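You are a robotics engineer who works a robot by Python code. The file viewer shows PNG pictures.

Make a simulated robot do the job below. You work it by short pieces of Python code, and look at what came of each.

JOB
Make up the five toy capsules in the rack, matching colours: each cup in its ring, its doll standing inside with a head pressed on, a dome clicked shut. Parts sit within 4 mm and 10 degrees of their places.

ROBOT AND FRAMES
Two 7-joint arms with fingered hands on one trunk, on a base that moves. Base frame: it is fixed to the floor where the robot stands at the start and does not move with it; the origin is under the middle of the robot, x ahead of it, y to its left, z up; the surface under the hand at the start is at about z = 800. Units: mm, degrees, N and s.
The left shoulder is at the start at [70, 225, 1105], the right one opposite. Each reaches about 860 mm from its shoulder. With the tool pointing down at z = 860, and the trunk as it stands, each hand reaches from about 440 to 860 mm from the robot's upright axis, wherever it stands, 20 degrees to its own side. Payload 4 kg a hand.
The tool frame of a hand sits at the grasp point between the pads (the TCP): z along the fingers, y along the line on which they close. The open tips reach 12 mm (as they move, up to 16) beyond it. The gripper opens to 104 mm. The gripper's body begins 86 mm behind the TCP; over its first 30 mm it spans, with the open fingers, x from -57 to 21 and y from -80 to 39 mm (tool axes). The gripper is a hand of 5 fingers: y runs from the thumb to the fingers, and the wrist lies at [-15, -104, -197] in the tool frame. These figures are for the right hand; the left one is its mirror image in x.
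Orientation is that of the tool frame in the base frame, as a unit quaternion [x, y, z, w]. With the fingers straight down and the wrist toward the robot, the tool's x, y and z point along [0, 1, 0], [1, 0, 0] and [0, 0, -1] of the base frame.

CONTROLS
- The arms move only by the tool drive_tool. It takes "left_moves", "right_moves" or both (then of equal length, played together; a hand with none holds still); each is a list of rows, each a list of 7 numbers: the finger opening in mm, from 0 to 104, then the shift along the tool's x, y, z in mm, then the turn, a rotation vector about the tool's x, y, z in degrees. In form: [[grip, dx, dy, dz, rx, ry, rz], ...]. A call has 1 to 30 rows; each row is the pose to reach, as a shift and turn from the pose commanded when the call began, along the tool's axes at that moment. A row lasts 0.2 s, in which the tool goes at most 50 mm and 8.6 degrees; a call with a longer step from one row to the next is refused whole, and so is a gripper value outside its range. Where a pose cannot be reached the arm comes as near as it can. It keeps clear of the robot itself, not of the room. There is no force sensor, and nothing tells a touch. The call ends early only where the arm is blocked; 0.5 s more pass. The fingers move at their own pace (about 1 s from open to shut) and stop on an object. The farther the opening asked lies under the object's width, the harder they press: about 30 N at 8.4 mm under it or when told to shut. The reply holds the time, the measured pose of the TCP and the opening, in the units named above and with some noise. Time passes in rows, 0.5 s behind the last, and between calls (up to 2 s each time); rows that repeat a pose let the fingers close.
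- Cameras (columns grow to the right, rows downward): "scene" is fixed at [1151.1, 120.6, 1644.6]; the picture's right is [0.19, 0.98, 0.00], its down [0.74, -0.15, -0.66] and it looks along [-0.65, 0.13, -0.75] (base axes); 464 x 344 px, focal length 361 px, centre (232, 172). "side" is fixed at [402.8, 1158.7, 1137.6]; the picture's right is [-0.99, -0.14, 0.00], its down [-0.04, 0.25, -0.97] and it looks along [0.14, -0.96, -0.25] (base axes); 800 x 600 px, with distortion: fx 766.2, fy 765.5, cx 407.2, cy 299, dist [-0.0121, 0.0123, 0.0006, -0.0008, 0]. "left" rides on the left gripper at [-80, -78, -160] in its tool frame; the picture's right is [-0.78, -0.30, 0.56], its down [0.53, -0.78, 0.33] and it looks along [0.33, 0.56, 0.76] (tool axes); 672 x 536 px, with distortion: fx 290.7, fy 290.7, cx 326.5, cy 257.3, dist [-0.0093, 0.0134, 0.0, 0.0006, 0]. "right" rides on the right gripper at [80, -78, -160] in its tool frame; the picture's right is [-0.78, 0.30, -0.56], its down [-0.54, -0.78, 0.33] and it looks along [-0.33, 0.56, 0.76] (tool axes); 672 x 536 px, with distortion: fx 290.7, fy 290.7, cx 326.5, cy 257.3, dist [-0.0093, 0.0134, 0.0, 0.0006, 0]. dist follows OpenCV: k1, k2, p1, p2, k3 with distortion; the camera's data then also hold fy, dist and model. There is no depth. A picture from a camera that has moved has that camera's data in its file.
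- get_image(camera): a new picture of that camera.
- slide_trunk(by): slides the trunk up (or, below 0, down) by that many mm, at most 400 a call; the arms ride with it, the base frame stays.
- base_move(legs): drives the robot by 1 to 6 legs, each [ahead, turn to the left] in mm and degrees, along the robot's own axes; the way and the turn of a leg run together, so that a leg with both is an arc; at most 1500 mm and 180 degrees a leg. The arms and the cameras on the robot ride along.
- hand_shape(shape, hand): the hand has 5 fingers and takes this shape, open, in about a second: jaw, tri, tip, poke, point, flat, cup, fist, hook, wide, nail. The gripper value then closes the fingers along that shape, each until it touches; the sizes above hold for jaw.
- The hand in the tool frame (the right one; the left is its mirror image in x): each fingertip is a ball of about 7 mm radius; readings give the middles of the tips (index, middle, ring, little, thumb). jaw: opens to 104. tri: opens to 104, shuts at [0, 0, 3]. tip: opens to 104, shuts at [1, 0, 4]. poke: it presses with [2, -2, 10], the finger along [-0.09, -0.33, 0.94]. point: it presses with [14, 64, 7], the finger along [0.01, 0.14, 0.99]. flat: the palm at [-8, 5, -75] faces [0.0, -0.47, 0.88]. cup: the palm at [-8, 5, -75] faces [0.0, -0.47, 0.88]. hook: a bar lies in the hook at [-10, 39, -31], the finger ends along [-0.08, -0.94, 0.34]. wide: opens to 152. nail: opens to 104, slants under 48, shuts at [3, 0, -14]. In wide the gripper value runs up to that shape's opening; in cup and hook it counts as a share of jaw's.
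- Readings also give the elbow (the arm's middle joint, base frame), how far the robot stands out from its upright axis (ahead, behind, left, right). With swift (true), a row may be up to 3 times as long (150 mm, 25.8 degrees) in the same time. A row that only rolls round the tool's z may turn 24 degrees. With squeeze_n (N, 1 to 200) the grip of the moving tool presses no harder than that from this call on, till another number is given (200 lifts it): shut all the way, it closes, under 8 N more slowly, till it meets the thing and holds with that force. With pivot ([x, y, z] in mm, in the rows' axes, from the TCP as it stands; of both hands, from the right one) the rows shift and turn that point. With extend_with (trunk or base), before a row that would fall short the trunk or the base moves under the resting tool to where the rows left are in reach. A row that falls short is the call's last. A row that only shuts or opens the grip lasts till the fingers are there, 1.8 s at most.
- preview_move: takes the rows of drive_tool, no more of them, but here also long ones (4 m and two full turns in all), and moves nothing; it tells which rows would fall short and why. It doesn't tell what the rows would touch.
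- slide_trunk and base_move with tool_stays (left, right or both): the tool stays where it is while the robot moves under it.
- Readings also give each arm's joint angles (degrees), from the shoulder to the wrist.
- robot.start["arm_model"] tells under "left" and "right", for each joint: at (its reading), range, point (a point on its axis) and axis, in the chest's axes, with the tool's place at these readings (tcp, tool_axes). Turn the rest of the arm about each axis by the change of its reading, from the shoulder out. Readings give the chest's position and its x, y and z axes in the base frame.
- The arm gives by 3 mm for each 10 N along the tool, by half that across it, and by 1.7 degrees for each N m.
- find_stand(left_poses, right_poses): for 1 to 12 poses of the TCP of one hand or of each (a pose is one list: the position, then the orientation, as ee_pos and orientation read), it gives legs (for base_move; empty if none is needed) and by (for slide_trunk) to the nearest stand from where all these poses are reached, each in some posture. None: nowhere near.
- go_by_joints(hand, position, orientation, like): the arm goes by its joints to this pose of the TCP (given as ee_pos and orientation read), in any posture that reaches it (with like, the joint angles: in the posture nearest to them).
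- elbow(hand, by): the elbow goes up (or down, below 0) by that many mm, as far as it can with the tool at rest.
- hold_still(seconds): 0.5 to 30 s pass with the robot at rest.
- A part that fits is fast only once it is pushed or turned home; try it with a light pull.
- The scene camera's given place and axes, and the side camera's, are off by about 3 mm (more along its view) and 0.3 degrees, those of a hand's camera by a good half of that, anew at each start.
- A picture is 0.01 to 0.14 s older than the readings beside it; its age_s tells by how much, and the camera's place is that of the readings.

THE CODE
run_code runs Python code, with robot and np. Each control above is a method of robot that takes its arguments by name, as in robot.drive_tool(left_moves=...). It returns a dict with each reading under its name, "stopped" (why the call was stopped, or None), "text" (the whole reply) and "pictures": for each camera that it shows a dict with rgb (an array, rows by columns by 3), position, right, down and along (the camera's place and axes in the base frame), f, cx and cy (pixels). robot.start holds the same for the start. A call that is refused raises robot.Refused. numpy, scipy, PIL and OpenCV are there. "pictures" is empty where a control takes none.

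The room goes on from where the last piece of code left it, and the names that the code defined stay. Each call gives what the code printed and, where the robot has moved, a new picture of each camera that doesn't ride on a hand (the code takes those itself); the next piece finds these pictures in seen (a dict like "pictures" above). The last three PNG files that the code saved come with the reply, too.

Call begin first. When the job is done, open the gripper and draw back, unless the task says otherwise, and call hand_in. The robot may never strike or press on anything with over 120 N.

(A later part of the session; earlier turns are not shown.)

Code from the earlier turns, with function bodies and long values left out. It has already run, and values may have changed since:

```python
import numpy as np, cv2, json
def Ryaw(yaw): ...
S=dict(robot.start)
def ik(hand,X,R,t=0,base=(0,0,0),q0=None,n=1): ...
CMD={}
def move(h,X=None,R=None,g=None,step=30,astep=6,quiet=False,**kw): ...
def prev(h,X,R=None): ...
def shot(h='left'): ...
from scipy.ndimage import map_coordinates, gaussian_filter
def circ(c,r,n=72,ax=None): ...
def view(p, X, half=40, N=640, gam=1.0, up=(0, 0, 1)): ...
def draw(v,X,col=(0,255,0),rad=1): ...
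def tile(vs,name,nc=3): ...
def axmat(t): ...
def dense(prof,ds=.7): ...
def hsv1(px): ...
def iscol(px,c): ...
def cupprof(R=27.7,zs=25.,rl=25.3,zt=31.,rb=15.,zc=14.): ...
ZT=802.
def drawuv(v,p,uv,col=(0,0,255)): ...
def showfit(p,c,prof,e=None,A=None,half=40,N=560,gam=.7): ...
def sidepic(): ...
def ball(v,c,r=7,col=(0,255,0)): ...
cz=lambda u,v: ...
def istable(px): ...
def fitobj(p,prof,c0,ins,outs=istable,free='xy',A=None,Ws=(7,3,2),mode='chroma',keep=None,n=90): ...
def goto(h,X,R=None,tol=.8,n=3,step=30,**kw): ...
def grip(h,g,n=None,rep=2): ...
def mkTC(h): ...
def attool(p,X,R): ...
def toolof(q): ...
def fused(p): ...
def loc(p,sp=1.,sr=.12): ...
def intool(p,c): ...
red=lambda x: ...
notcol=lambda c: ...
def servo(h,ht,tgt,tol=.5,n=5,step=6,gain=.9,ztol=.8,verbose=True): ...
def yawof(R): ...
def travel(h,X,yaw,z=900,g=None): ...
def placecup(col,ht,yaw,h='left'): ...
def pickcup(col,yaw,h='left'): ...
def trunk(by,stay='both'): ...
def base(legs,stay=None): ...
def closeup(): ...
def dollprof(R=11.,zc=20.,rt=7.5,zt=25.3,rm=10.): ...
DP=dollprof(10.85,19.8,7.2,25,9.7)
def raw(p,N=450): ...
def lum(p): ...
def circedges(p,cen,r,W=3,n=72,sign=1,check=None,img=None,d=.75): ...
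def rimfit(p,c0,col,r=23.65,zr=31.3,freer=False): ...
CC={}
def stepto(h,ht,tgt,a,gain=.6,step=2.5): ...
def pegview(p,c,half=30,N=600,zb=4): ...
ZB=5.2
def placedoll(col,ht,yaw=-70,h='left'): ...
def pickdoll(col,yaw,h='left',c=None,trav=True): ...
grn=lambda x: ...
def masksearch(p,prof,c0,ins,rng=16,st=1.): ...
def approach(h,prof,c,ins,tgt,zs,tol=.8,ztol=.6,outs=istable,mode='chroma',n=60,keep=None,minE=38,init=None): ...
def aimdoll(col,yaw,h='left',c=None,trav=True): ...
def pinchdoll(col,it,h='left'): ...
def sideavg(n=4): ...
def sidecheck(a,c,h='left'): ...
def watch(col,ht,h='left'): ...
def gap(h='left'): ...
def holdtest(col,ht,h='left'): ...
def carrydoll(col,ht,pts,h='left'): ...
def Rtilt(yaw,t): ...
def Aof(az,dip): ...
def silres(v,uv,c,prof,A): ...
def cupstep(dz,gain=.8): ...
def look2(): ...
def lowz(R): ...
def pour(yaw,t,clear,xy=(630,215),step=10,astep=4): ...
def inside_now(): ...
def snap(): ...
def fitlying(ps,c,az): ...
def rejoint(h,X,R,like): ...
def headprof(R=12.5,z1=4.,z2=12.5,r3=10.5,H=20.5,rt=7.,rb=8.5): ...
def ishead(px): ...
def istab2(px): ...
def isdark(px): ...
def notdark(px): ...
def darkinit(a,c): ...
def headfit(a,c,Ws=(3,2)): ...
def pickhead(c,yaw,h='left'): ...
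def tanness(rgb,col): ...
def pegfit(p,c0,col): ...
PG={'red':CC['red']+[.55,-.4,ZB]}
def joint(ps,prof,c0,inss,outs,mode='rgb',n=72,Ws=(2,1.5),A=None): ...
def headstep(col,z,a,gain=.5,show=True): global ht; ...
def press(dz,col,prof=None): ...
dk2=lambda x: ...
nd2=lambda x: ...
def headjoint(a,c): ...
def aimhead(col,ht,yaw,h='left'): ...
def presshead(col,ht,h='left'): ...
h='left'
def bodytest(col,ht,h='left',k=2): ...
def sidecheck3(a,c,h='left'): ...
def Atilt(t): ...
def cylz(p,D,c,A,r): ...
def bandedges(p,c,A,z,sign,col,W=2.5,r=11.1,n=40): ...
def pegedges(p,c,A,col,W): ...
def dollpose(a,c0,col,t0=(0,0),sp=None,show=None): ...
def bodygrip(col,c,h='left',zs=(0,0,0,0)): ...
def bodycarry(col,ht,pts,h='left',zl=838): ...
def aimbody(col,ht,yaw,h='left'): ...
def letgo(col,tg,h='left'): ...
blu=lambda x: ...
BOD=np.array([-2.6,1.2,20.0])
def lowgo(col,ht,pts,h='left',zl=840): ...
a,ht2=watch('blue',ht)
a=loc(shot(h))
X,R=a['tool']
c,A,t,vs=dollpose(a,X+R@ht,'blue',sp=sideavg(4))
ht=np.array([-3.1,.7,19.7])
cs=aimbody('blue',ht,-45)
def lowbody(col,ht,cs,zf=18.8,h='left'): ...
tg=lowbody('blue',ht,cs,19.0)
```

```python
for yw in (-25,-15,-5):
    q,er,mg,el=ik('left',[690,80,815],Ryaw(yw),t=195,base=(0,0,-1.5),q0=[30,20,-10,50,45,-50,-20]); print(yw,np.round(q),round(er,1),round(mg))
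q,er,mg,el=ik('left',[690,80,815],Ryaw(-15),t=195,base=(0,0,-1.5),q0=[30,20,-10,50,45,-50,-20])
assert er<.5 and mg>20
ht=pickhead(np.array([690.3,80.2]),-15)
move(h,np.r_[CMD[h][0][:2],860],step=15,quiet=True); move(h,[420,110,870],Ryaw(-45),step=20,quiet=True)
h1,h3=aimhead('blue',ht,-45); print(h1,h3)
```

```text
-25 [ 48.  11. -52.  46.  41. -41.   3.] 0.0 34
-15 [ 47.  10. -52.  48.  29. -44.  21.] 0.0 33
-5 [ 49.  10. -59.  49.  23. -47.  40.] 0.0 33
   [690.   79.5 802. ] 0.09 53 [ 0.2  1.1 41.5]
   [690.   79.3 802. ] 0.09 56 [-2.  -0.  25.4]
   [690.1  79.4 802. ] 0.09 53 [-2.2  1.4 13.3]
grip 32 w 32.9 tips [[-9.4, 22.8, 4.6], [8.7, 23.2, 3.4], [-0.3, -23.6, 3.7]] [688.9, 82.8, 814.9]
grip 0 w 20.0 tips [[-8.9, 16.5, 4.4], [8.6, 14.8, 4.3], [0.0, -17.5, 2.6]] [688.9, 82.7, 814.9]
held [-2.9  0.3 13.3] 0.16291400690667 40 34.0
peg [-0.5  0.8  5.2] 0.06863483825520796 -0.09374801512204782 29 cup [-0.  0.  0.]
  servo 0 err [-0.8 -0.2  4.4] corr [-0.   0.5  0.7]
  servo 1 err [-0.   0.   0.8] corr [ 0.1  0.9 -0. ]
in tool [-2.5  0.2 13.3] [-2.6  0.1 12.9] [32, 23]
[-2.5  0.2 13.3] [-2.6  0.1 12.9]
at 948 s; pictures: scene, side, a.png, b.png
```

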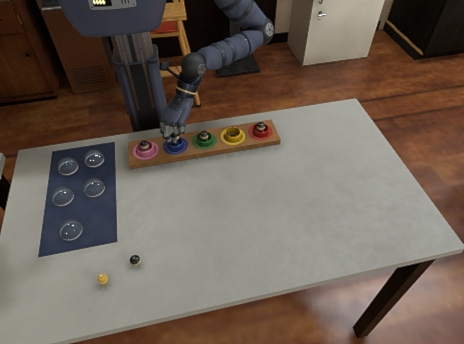

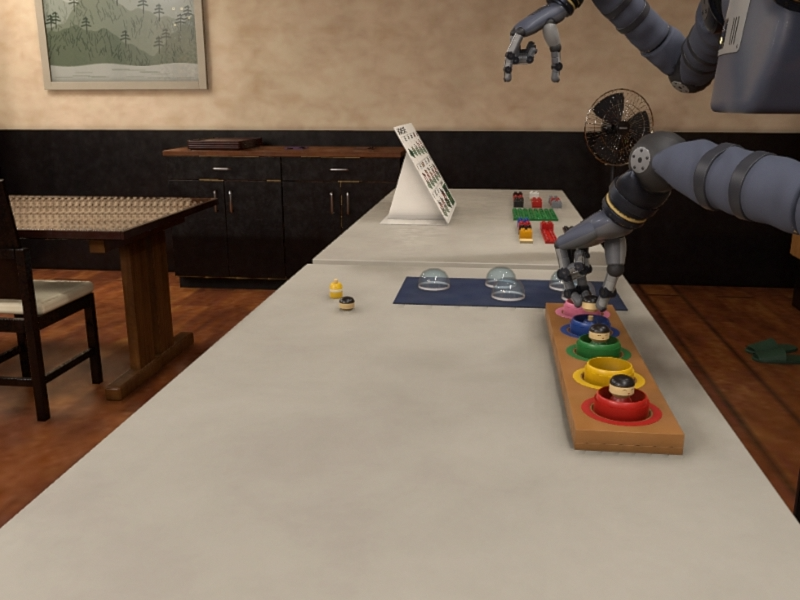

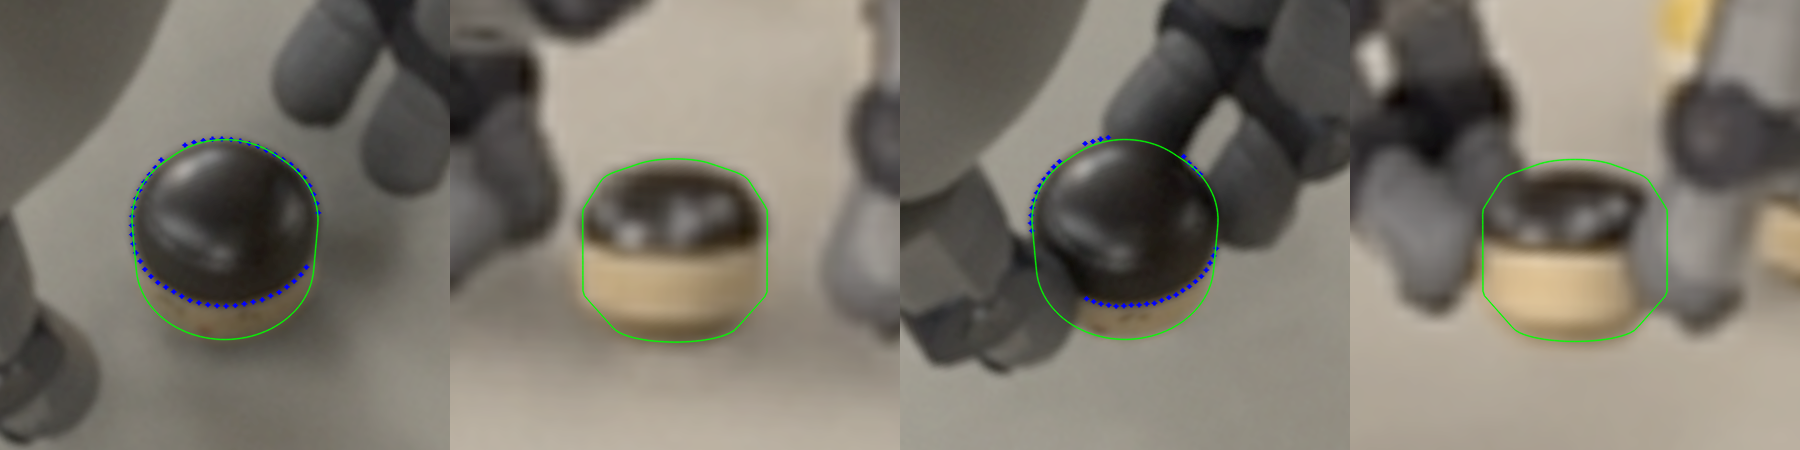

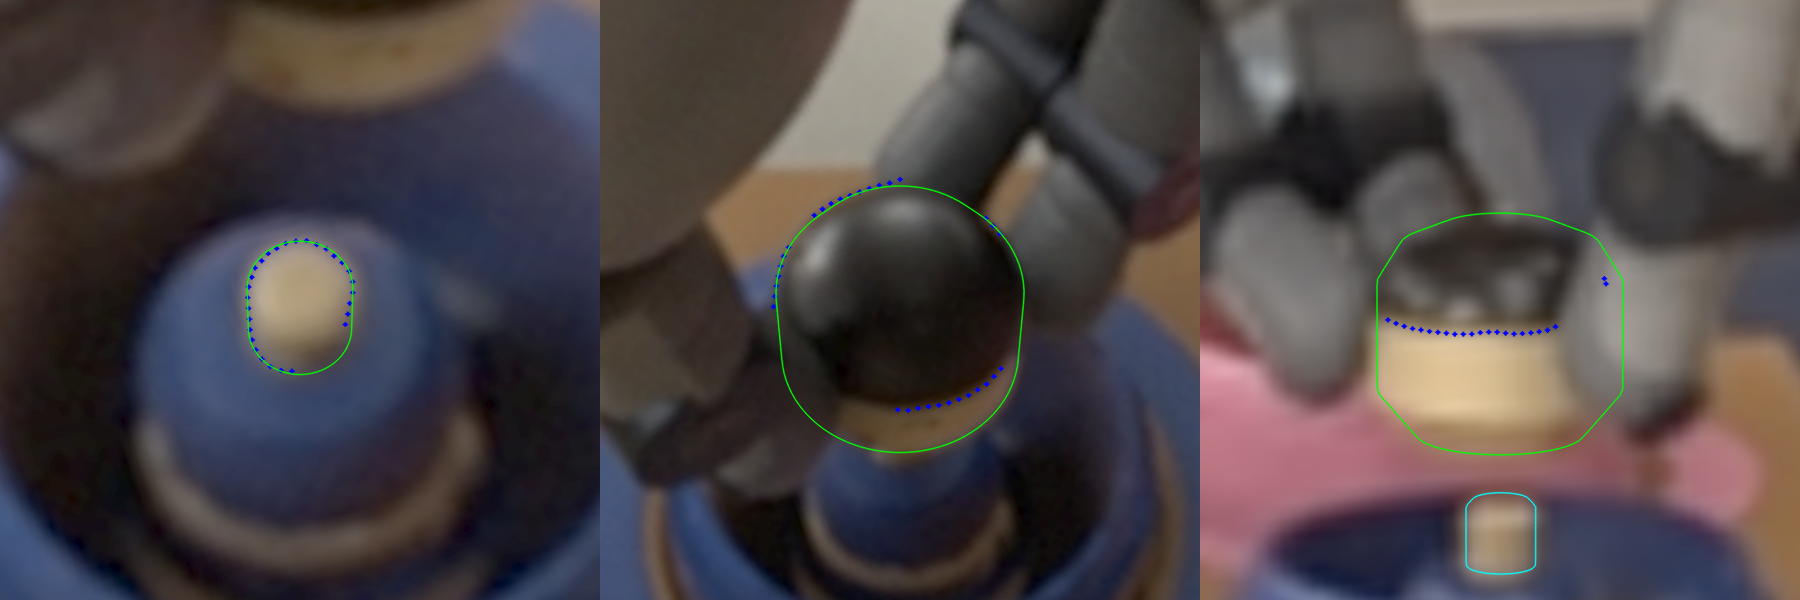

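```python
print(np.round(S['left_joint angles']),S['left_elbow'])
presshead('blue',(h1+h3)/2)
```

```text
[-11.  41. -36. 134.  18. -60.   9.] [48.1, 430.5, 1045.7]
aim [ 0.4  0.2 34.2]
  lag -0.4 tool-based [ 0.1  0.8 31.4] seen [ 0.4  0.8 31.6] gap 33.1
  lag -0.7 tool-based [-0.5  0.3 29.5] seen [-0.   0.2 30. ] gap 32.8
grip 0 w 18.0 tips [[-9.2, 16.0, 3.6], [8.4, 14.6, 2.3], [0.0, -17.2, 2.4]] [301.6, 104.1, 857.6]
  lag -1.0 tool-based [-0.6  0.1 28.4] seen [ 0.1 -0.2 29.2] gap 30.9
  lag -1.1 tool-based [-0.4  0.1 27. ] seen [ 0.5 -0.4 28. ] gap 30.9
  lag -2.2 tool-based [-0.3 -0.2 26.6] seen [ 0.6 -1.2 27.7] gap 30.9
  lag -3.0 tool-based [-0.1  0.1 25.8] seen [ 1.  -1.1 26.8] gap 30.9
  lag -2.9 tool-based [-0.1 -0.2 24.2] seen [ 0.8 -1.6 25. ] gap 33.6
  lag -3.9 tool-based [-0.1 -0.3 23.8] seen [ 1.  -1.6 24.6] gap 32.5
  lag -5.2 tool-based [ 0.1 -0.3 23.6] seen [ 0.7 -0.9 24.6] gap 32.5
  lag -0.2 tool-based [-0.2  0.3 28.7] seen [ 0.9  0.  28.4] gap 32.2
  lag -0.1 tool-based [ 0.2  0.6 24.9] seen [ 2.3 -1.7 24.7] gap 32.2
grip 0 w 17.8 tips [[-9.1, 15.6, 4.3], [9.2, 14.5, 4.1], [-0.2, -18.1, 2.5]] [301.9, 105.4, 852.2]
grip 32 w 30.9 tips [[-9.0, 23.2, 3.7], [8.9, 22.9, 4.0], [1.7, -23.8, 3.5]] [302.0, 105.7, 852.0]
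grip 50 w 49.4 tips [[-8.5, 31.7, 4.1], [8.9, 32.5, 4.0], [-0.1, -33.4, 3.0]] [301.9, 105.8, 888.1]
final [-0.1  0.1 24.8] [-0.5  0.8 30. ]
at 964 s; pictures: scene, side, a.png
```

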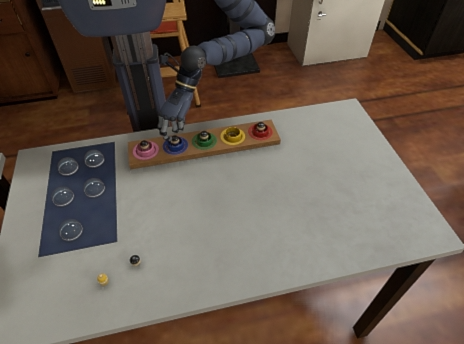

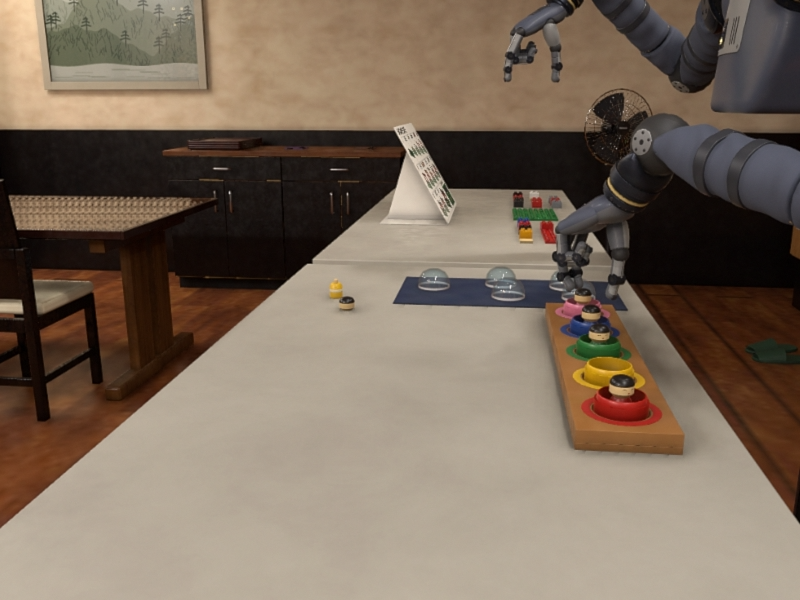

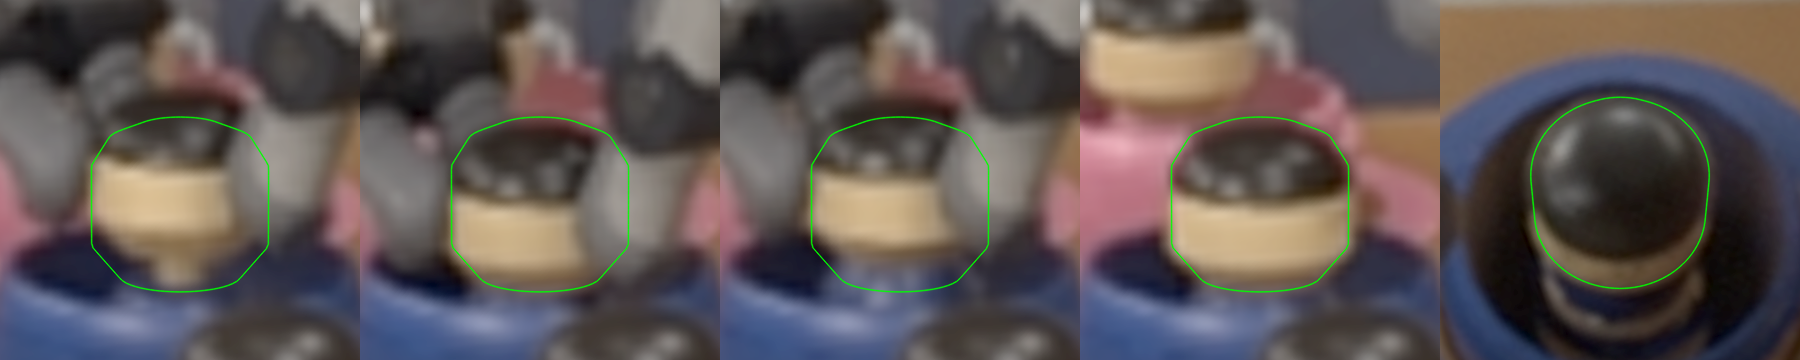

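```python
travel(h,np.array([480,170]),-20,925,g=42)
base([[0,-20]])
cy=np.array([717,-112,ZT])
prev(h,cy+[0,0,110],Ryaw(-28))
travel(h,cy,-28,920,g=42); move(h,np.r_[cy[:2],858],step=15,quiet=True)
yel=lambda x:iscol(x,'yellow')
a,c,e,it=approach(h,DP,cy,yel,BOD,[18,18],tol=.7,minE=26)
tile([showfit(a,c,DP,e,half=35,N=700),sidecheck3(a,c)],'a.png',2)
print(it,np.round(S['left_joint angles']),S['left_elbow'])
```

```text
[0.6, -3.3, -21.5] [-0.6, -1.8, 1299.3]
left [507.1  -4.6 920.1] -40.04931479165577
right [ 233.5 -499.8 1179.7] -1.4584247887896555
every row is in reach
left fingertips at the last pose, as now bent (base frame): [[738.0, -133.0, 909.0], [747.0, -117.0, 909.0], [724.0, -86.0, 968.0], [728.0, -76.0, 975.0], [692.0, -98.0, 910.0]]
   [ 716.7 -115.8  802. ] 0.18 54 [-5.7  2.4 57.7]
   [ 716.5 -115.9  802. ] 0.15 51 [-2.3 -0.3 36.7]
   [ 717.1 -116.   802. ] 0.17 53 [-2.8  1.  37.7]
[-2.8  1.  37.7] [ 44.   8. -30.  49.  18. -50.  13.] [385.3, 128.6, 1074.8]
at 974 s; pictures: scene, side, a.png
```

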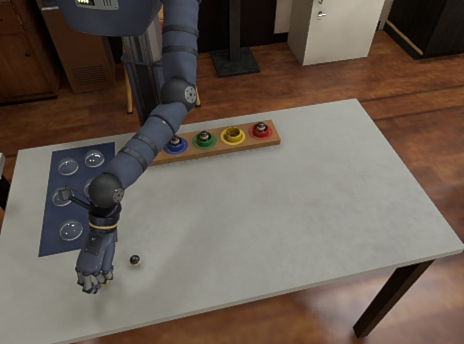

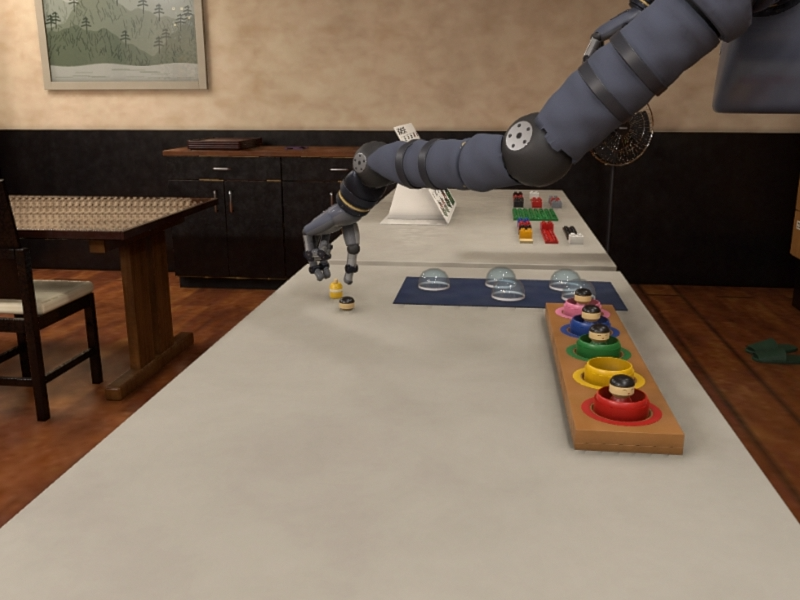

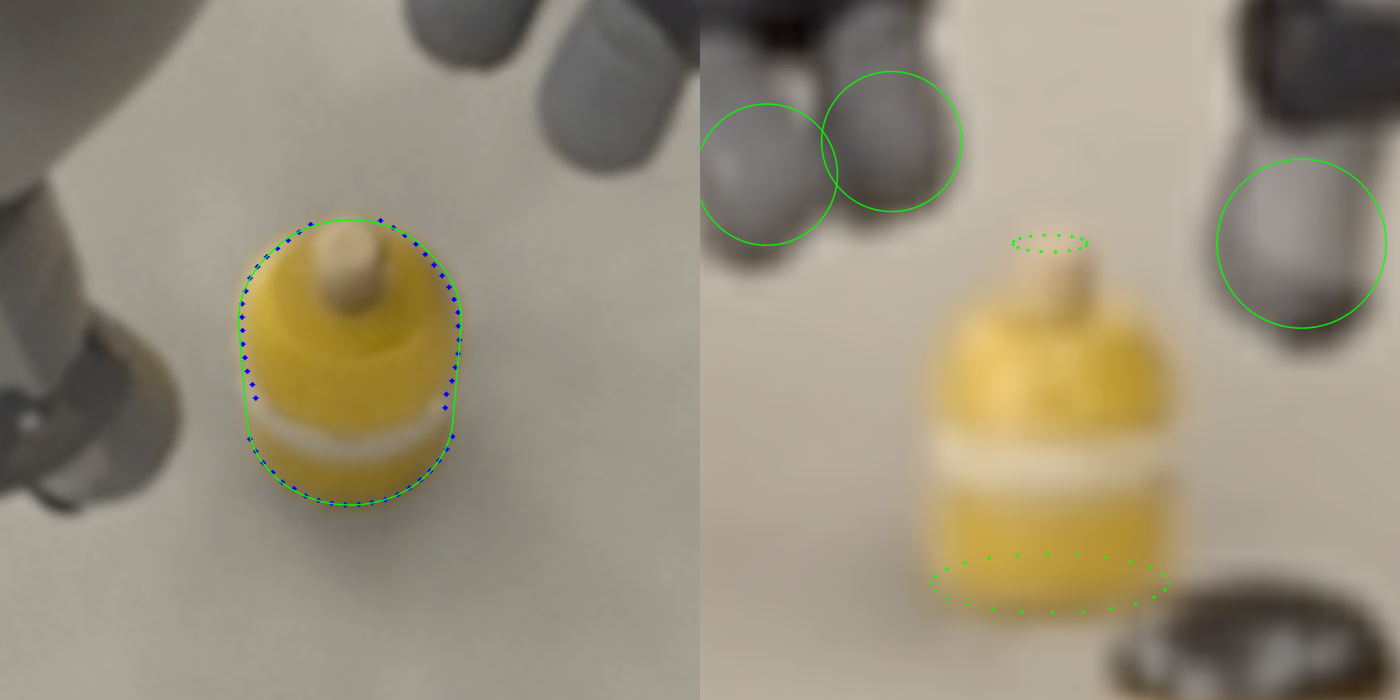

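```python
BOD=np.array([-2.6,1.2,20.0])
ht=bodygrip('yellow',c,zs=(7,0,0,0,0))
ht=lowgo('yellow',ht,[(610,-100,-35),(500,-10,-50)])
move(h,np.r_[CMD[h][0][:2],850],step=4,quiet=True)
base([[0,20]])
a,ht2=watch('yellow',ht); print(ht2-ht); assert gap()>28 and np.linalg.norm(ht2-ht)<1.5
ht=bodycarry('yellow',ht2,[(410,290,-45)],zl=845)
a=loc(shot(h)); X,R=a['tool']; c,A,t,vs=dollpose(a,X+R@ht,'yellow',sp=sideavg(4)); tile(vs,'a.png',2); print(intool(a,c),ht)
```

```text
[ 717.1 -116.   802. ] 0.13 53 [-2.8  1.  37.7]
   [ 717.7 -115.7  802. ] 0.12 51 [-1.7  1.5 27.1]
   [ 716.5 -116.6  802. ] 0.13 51 [-3.   1.5 19.9]
grip 27 w 28.2 tips [[-8.5, 21.2, 3.2], [9.5, 21.5, 4.1], [0.5, -20.8, 2.9]] [716.5, -113.9, 822.3]
grip 0 w 17.3 tips [[-9.2, 15.2, 4.5], [9.4, 13.2, 4.8], [0.4, -15.1, 2.6]] [716.5, -113.8, 822.3]
held [-2.9  0.8 19.9] 0.13477237941244957 50 30.799999999999997
test [-2.9  0.8 19.9] [-0.  0.  0.] 0.11 51 30.8 [[-9.2, 15.2, 4.5], [-0.4, -15.6, 2.6]]
   in tool [-3.   0.5 19.9] w 15.9 [[-9.2, 15.2, 4.5], [-0.4, -15.6, 2.6]] z 839.6
   in tool [-2.8  0.8 19.9] w 15.9 [[-9.2, 15.2, 4.5], [-0.4, -15.6, 2.6]] z 840.2
[-1.2, 1.1, -1.3] [-1.2, -0.2, 1299.5]
left [472.7 161.2 850.7] -29.99828097976874
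right [ 391.1 -390.8 1180.8] 18.48483574508999
   in tool [-2.7  0.8 19.9] w 15.8 [[-9.2, 15.2, 4.5], [-0.4, -15.6, 2.6]] z 850.7
[ 0.1  0.1 -0. ]
   in tool [-2.8  0.7 19.9] w 15.8 [[-9.2, 15.2, 4.5], [-0.4, -15.6, 2.6]] z 846.9
   in tool [-2.8  0.7 19.9] w 15.8 [[-9.2, 15.2, 4.5], [-0.4, -15.6, 2.6]] z 882.7
[ -5.  68. -24. 114.  68. -39. -17.] [89.6, 529.4, 1169.0]
  doll [409.6 287.8 863.1] lean [-2.4 -1.3] side shift [ 0.  -0.1] res 0.15 [[42, 11, 10, 10], [43, 16, 13, 8]]
[-2.4  0.8 19.9] [-2.8  0.7 19.9]
at 1003 s; pictures: scene, side, c.png, a.png
```

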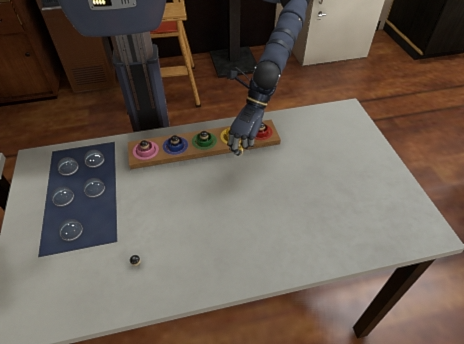

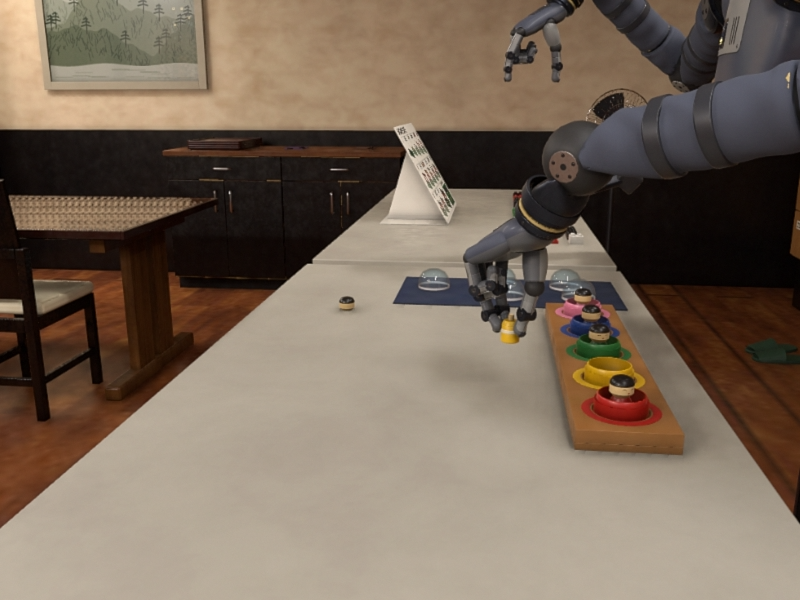

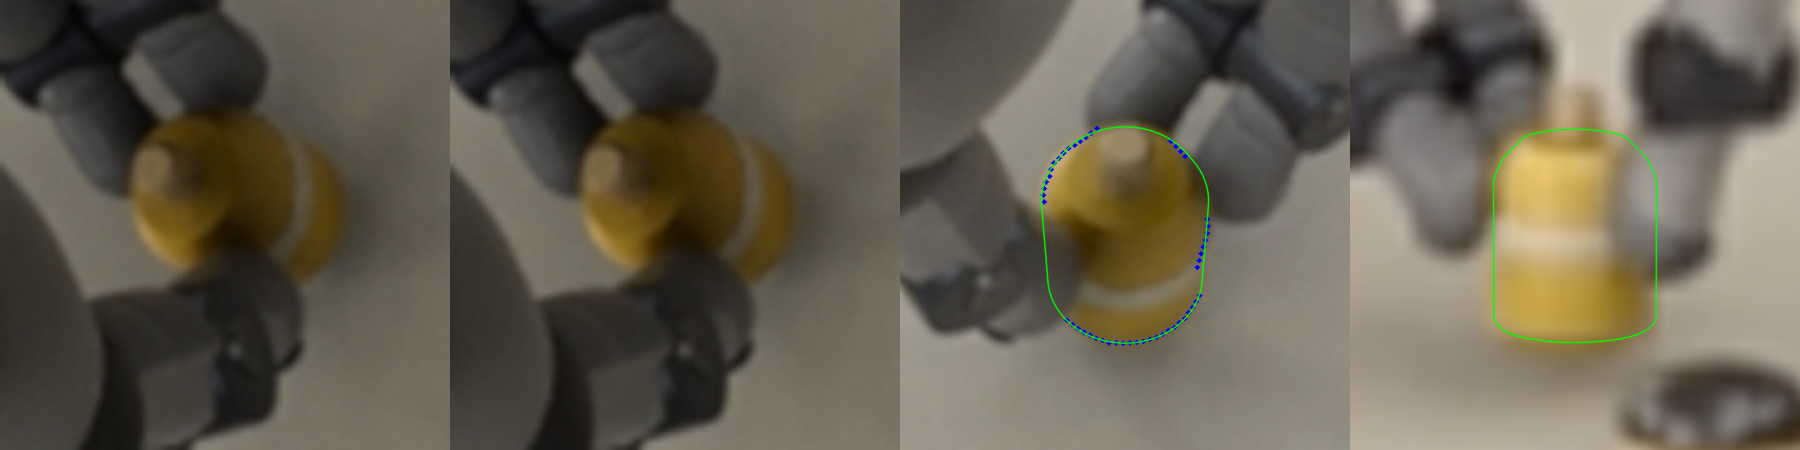

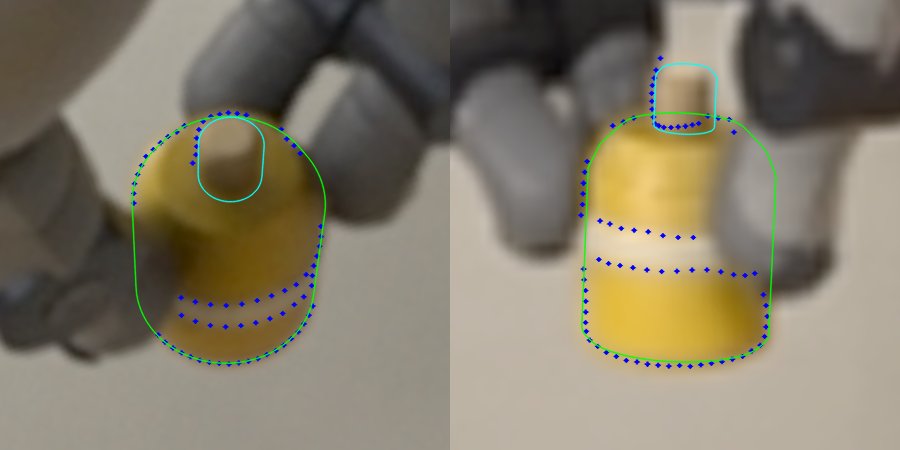

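```python
move(h,[430,260,850],step=10,quiet=True)
move(h,[480,165,850],Ryaw(-60),step=15,astep=4,quiet=True); print(np.round(S['left_joint angles']),S['left_elbow'])
base([[0,15]])
a,ht2=watch('yellow',ht); print(ht2-ht); assert gap()>28 and np.linalg.norm(ht2-ht)<1.5
ht=bodycarry('yellow',ht2,[(410,290,-45)],zl=850)
q,er,mg,el=ik('left',[294,292,850],Ryaw(-45),t=195,base=(0,0,S['robot x, y, heading'][2]),q0=S['left_joint angles']); print(np.round(q),er,mg,el)
```

```text
[ 20.  42. -39.  99.  63. -55. -30.] [185.2, 431.4, 1067.8]
[0.0, -2.4, 13.6] [0.7, -1.2, 1299.6]
left [423.9 281.7 850. ] -45.33293930129504
right [ 475.6 -276.  1180.9] 33.38315059942302
   in tool [-2.8  0.7 19.9] w 15.8 [[-9.2, 15.2, 4.5], [-0.4, -15.6, 2.6]] z 850.0
[-0. -0. -0.]
   in tool [-2.8  0.6 19.9] w 15.8 [[-9.2, 15.2, 4.5], [-0.4, -15.6, 2.6]] z 852.5
   in tool [-2.7  0.7 19.9] w 15.8 [[-9.2, 15.2, 4.5], [-0.4, -15.6, 2.6]] z 882.3
[ 20.  47. -37. 105.  64. -58. -26.] [56.4, 482.1, 1085.0]
[ 11.  66. -50. 119.  59. -36. -16.] 0.0011258196219866823 25.33586424308649 [ 109.8  519.9 1156.7]
at 1011 s; pictures: scene, side
```

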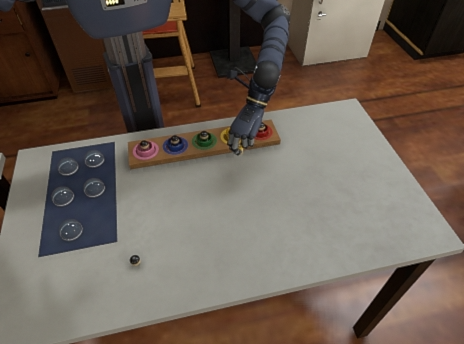

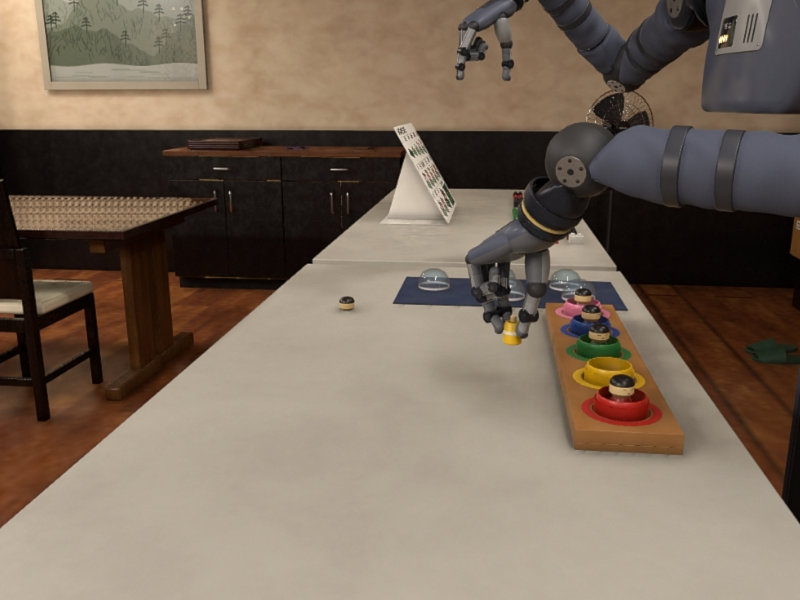

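```python
ht=np.array([-2.6,.7,19.9])
cs=aimbody('yellow',ht,-45)
tg=lowbody('yellow',ht,cs,18.9)
print(np.round(S['left_joint angles']),S['left_elbow'])
```

```text
cup [0.1 0.1 0. ] 53 0.13100989345559252
  servo 0 err [ 2.  -0.6 15.2] corr [-0.   0.5 -0.1]
  servo 1 err [ 0.7 -0.6  1.5] corr [-1.1 -0.1  0.5]
  servo 2 err [-0.1 -0.5  0.3] corr [-1.1  1.  -1. ]
cup [-0.   0.1  0. ] 49 0.1364655703241362
  servo 0 err [-0.1 -0.5 13.3] corr [-1.1  0.9 -0.9]
  servo 1 err [-1.3  0.2 -0.7] corr [-0.8  1.4  0.6]
  servo 2 err [0.2 0.1 0.9] corr [-0.4  0.4  0.2]
  servo 3 err [ 0.4 -0.1 -0.1] corr [-0.5  0.4  0.4]
cup [-0.1  0.1  0. ] 45 0.09653932484125817
lag0 [ 1.4 -0.  -0.5]
  step err [-0.4  0.1 -0.7] w 15.8 cmd-tool [ 1.9 -0.1  0.3]
  step err [-0.2  0.1  1.3] w 15.8 cmd-tool [ 2.  -0.2 -1.1]
  servo 0 err [-0.2  0.1  1.3] corr [-0.5  0.3  0.4]
  servo 1 err [-0.   0.1 -1. ] corr [-0.7  0.5  0.3]
  servo 2 err [ 0.  -0.1 -0.1] corr [-0.5  0.1  0.4]
[ 0.  -0.1 18.8] 30.799999999999997
cup [-0.4 -0.1 -0. ] 44 0.15192461937336188
[ -1.  60. -35. 118.  61. -42. -24.] [-37.7, 513.1, 1128.5]
at 1018 s; pictures: scene, side, a.png, b.png
```

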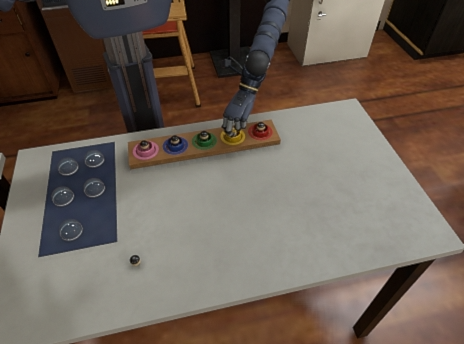

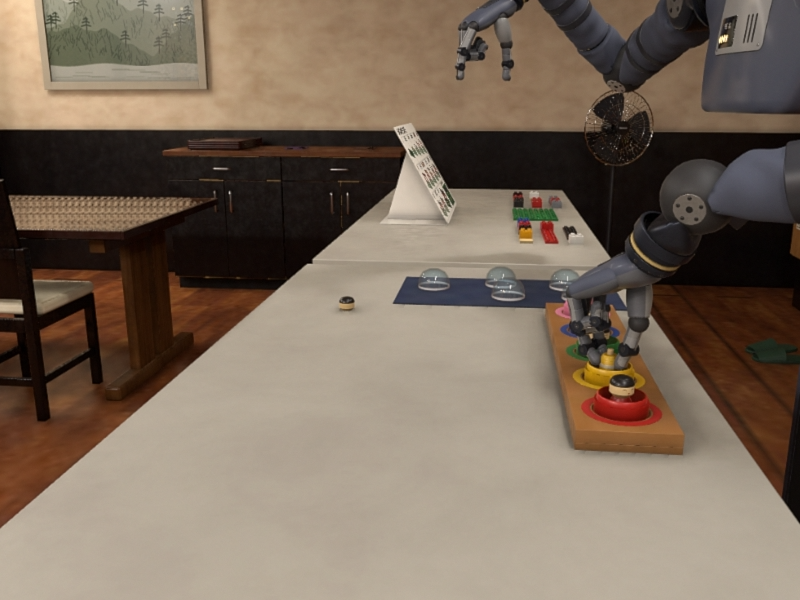

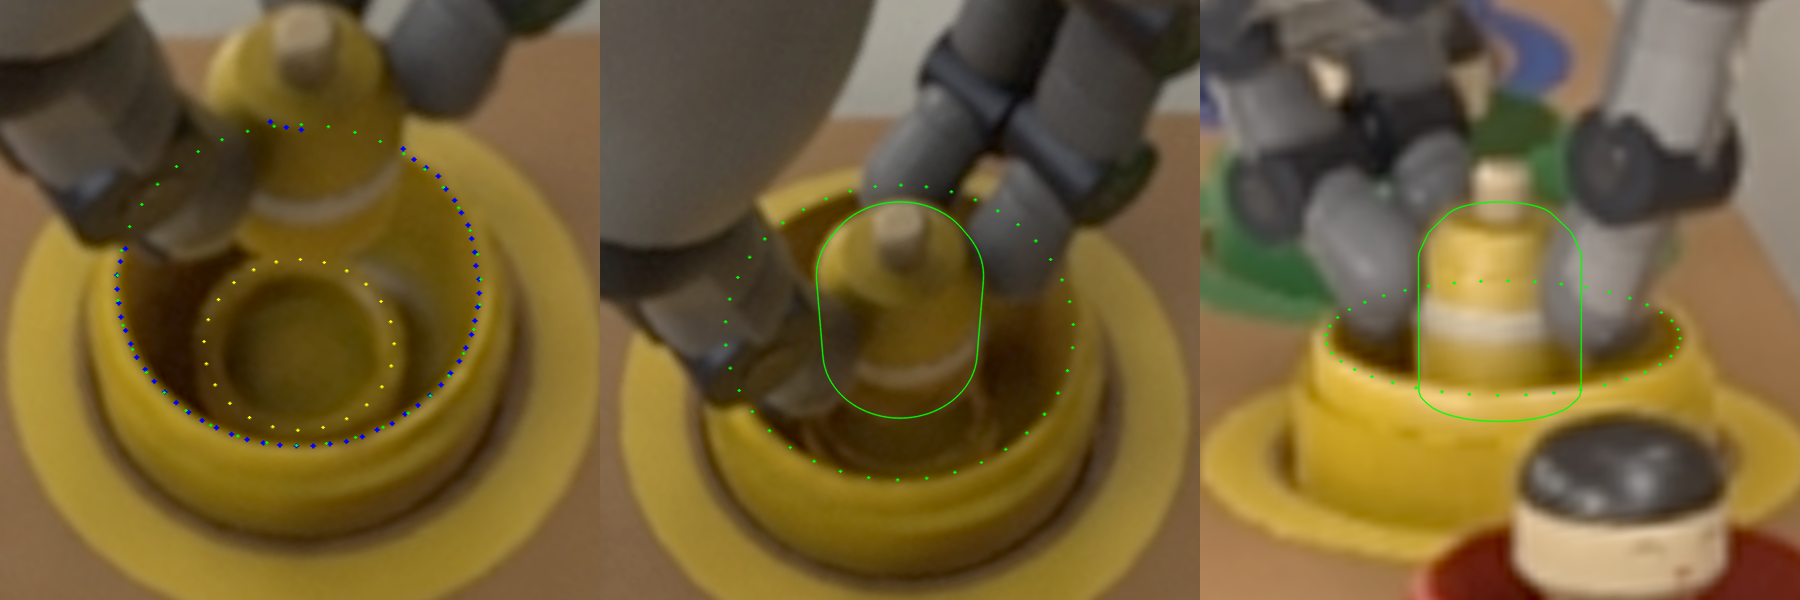

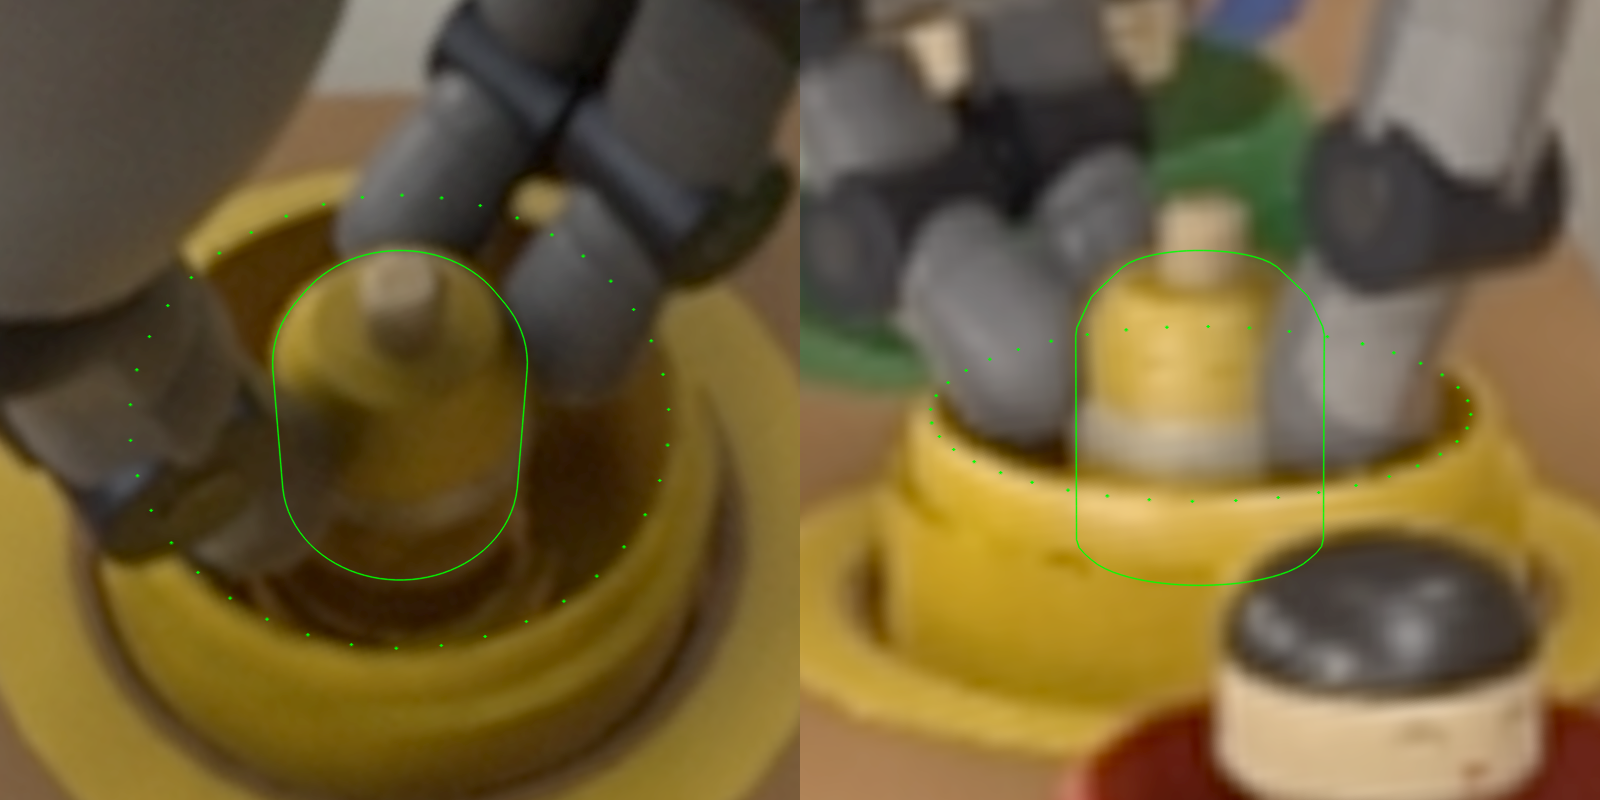

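```python
_tan0=tanness
def tanness(rgb,col):
    if col=='yellow':
        f=gaussian_filter(rgb.astype(float),(.5,.5,0)); return 160*(f[...,2:3]+2)/(f[...,0:1]+2)
    return _tan0(rgb,col)
letgo('yellow',tg)
```

```text
grip 0 w 16.0 tips [[-8.6, 15.3, 3.9], [9.4, 13.2, 4.8], [-0.4, -15.6, 2.6]] [295.4, 294.1, 847.5]
grip 22.5 w 23.9 tips [[-9.6, 17.6, 3.5], [8.3, 15.8, 3.8], [-0.6, -18.8, 1.7]] [296.5, 293.8, 849.1]
grip 30 w 29.7 tips [[-8.4, 21.9, 3.6], [7.8, 21.7, 3.4], [-0.8, -22.9, 2.4]] [295.0, 294.4, 855.2]
grip 50 w 48.8 tips [[-7.5, 31.6, 4.7], [7.8, 32.2, 3.1], [-0.2, -33.6, 2.8]] [295.6, 294.8, 877.2]
peg [ 1.5 -0.1  5.2] 0.13223045721335694 33 cup [-0.2 -0.1  0. ]
at 1026 s; pictures: scene, side, b.png
```

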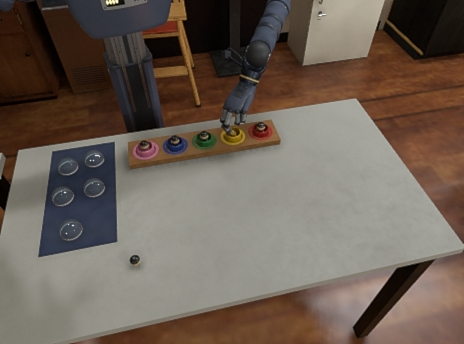

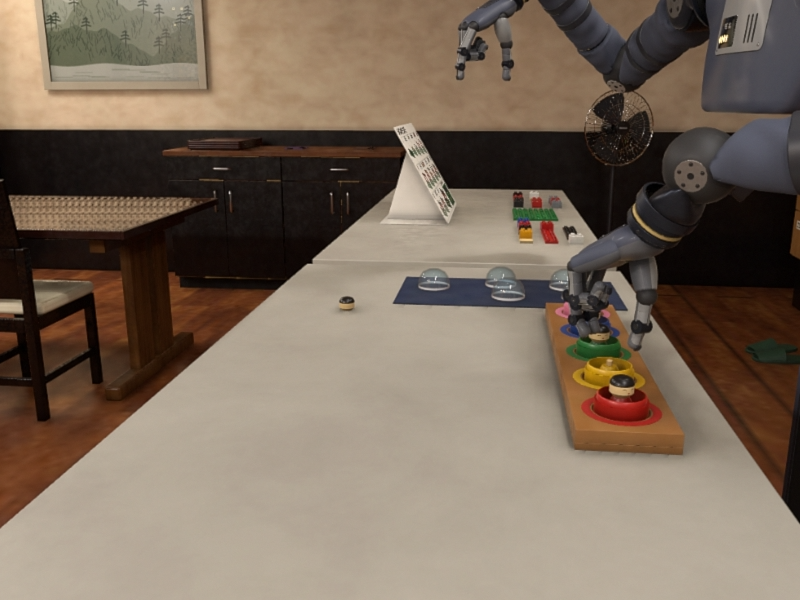

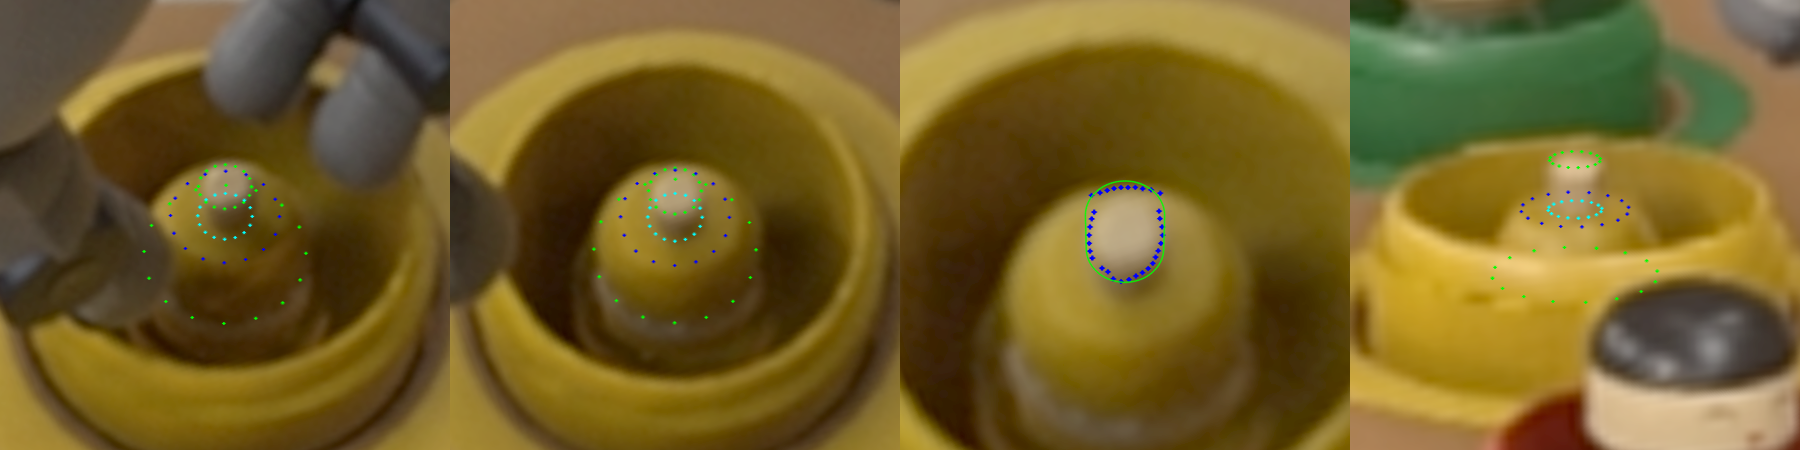

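```python
PG['yellow']=np.r_[tg[0],PG['yellow'][1],PG['yellow'][2]]
travel(h,np.array([430,300]),-20,925,g=46)
base([[0,-30]])
ht=pickhead(np.array([681,-41]),-25)
move(h,np.r_[CMD[h][0][:2],850],step=15,quiet=True); move(h,[520,40,850],Ryaw(-60),step=20,quiet=True)
base([[0,30]])
print(np.round(S['left_joint angles']),S['left_elbow'],gap())
a=fused(shot(h)); X,R=a['tool']; c,e,res=headfit(a,X+R@ht); print(intool(a,c),ht)
```

```text
[-1.6, -1.4, -17.3] [1.0, -1.2, 1299.6]
left [524.1  42.8 926.5] -50.12164145686962
right [ 271.5 -478.9 1179.7] 3.000382886267721
   [679.3 -38.5 802. ] 0.13 60 [ 4.2 -1.1 44.6]
   [678.6 -38.6 802. ] 0.07 59 [-1.4  0.  23.6]
   [679.5 -39.8 802. ] 0.06 59 [-2.4  0.6 13.7]
grip 32 w 31.9 tips [[-8.0, 22.5, 4.4], [7.8, 22.7, 4.1], [0.2, -23.8, 2.9]] [680.3, -37.2, 815.8]
grip 0 w 18.4 tips [[-9.2, 16.3, 4.1], [8.9, 16.7, 3.0], [-0.7, -17.2, 2.8]] [680.2, -37.2, 815.8]
held [-2.4  1.5 13.7] 0.16541795716341404 43 31.700000000000003
[1.3, -1.9, 12.6] [0.8, 0.5, 1298.9]
left [430.8 287.8 850.6] -30.509193174565787
right [ 472.9 -284.  1179.7] 32.514121892792
[ 18.  44. -40. 103.  50. -52.  -8.] [58.3, 469.8, 1070.5] 33.3
[-2.4  1.  13.7] [-2.4  1.5 13.7]
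at 1045 s; pictures: scene, side, a.png
```

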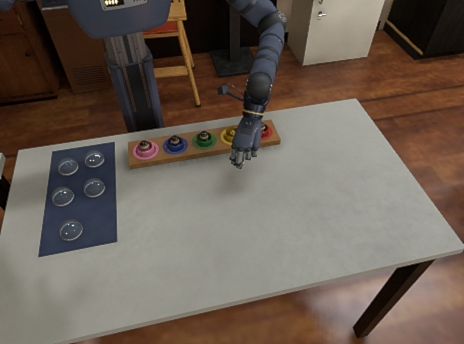

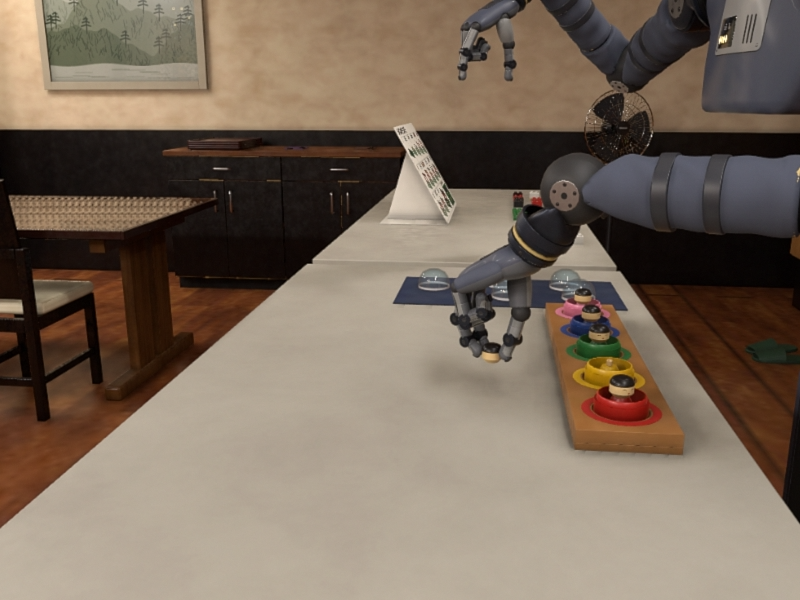

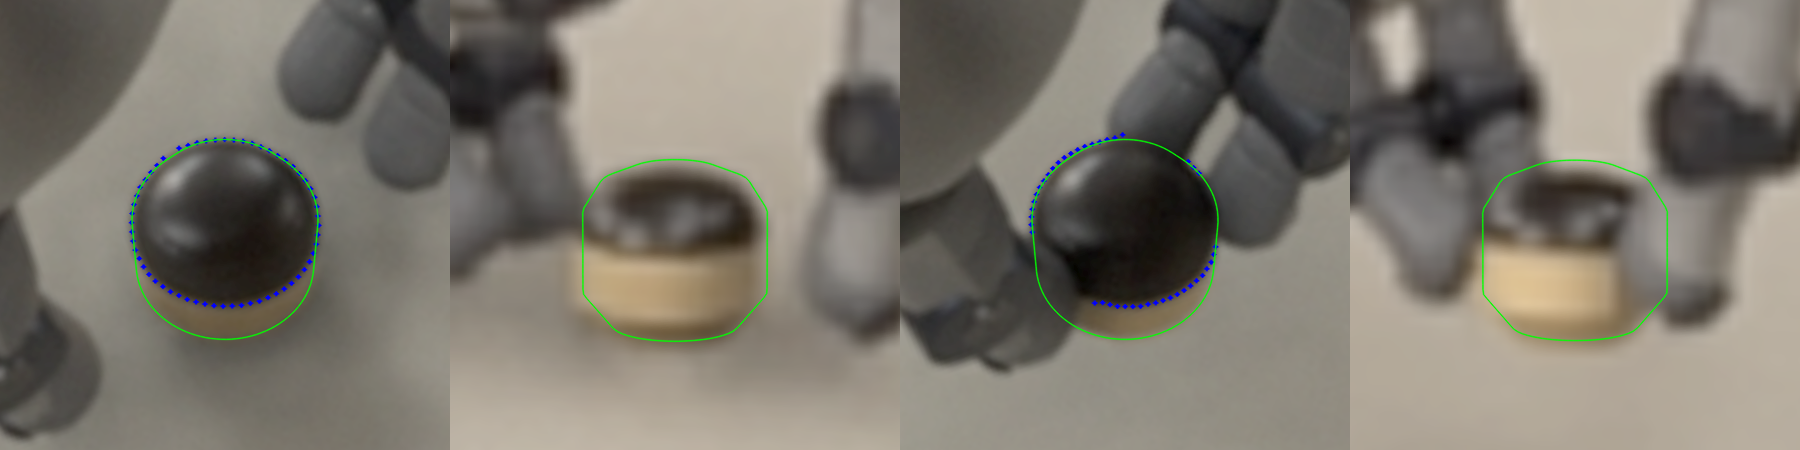

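```python
ht=intool(a,c); col='yellow'; R=Ryaw(-45)
move(h,np.r_[CMD[h][0][:2],905],step=15,quiet=True)
move(h,np.r_[CC[col][:2],905]+R@[6,6,0],R,step=20,quiet=True)
move(h,CMD[h][0]-[0,0,12],step=6,quiet=True)
a=loc(shot(h)); c,e,res,dr=pegfit(a,PG[col],col); c2=rimfit(a,CC[col],col)[0]; print('peg',c-PG[col],res,dr,len(e),'cup',c2-CC[col],PG[col]-CC[col])
v0=pegview(a,PG[col]-[0,0,ZB],half=16,N=600,zb=ZB)
v1=pegview(sideavg(6),PG[col]-[0,0,ZB],half=16,N=600,zb=ZB)
v2=view(a,PG[col]+[0,0,28-ZB],16,600,.7)
tile([v2,v0,v1],'a.png',3)
```

```text
peg [ 1.7 -0.   0. ] 0.09543088223363758 -0.20369368347154487 35 cup [-0.  0.  0.] [ 0.2 -0.   5.2]
at 1050 s; pictures: scene, side, a.png
```

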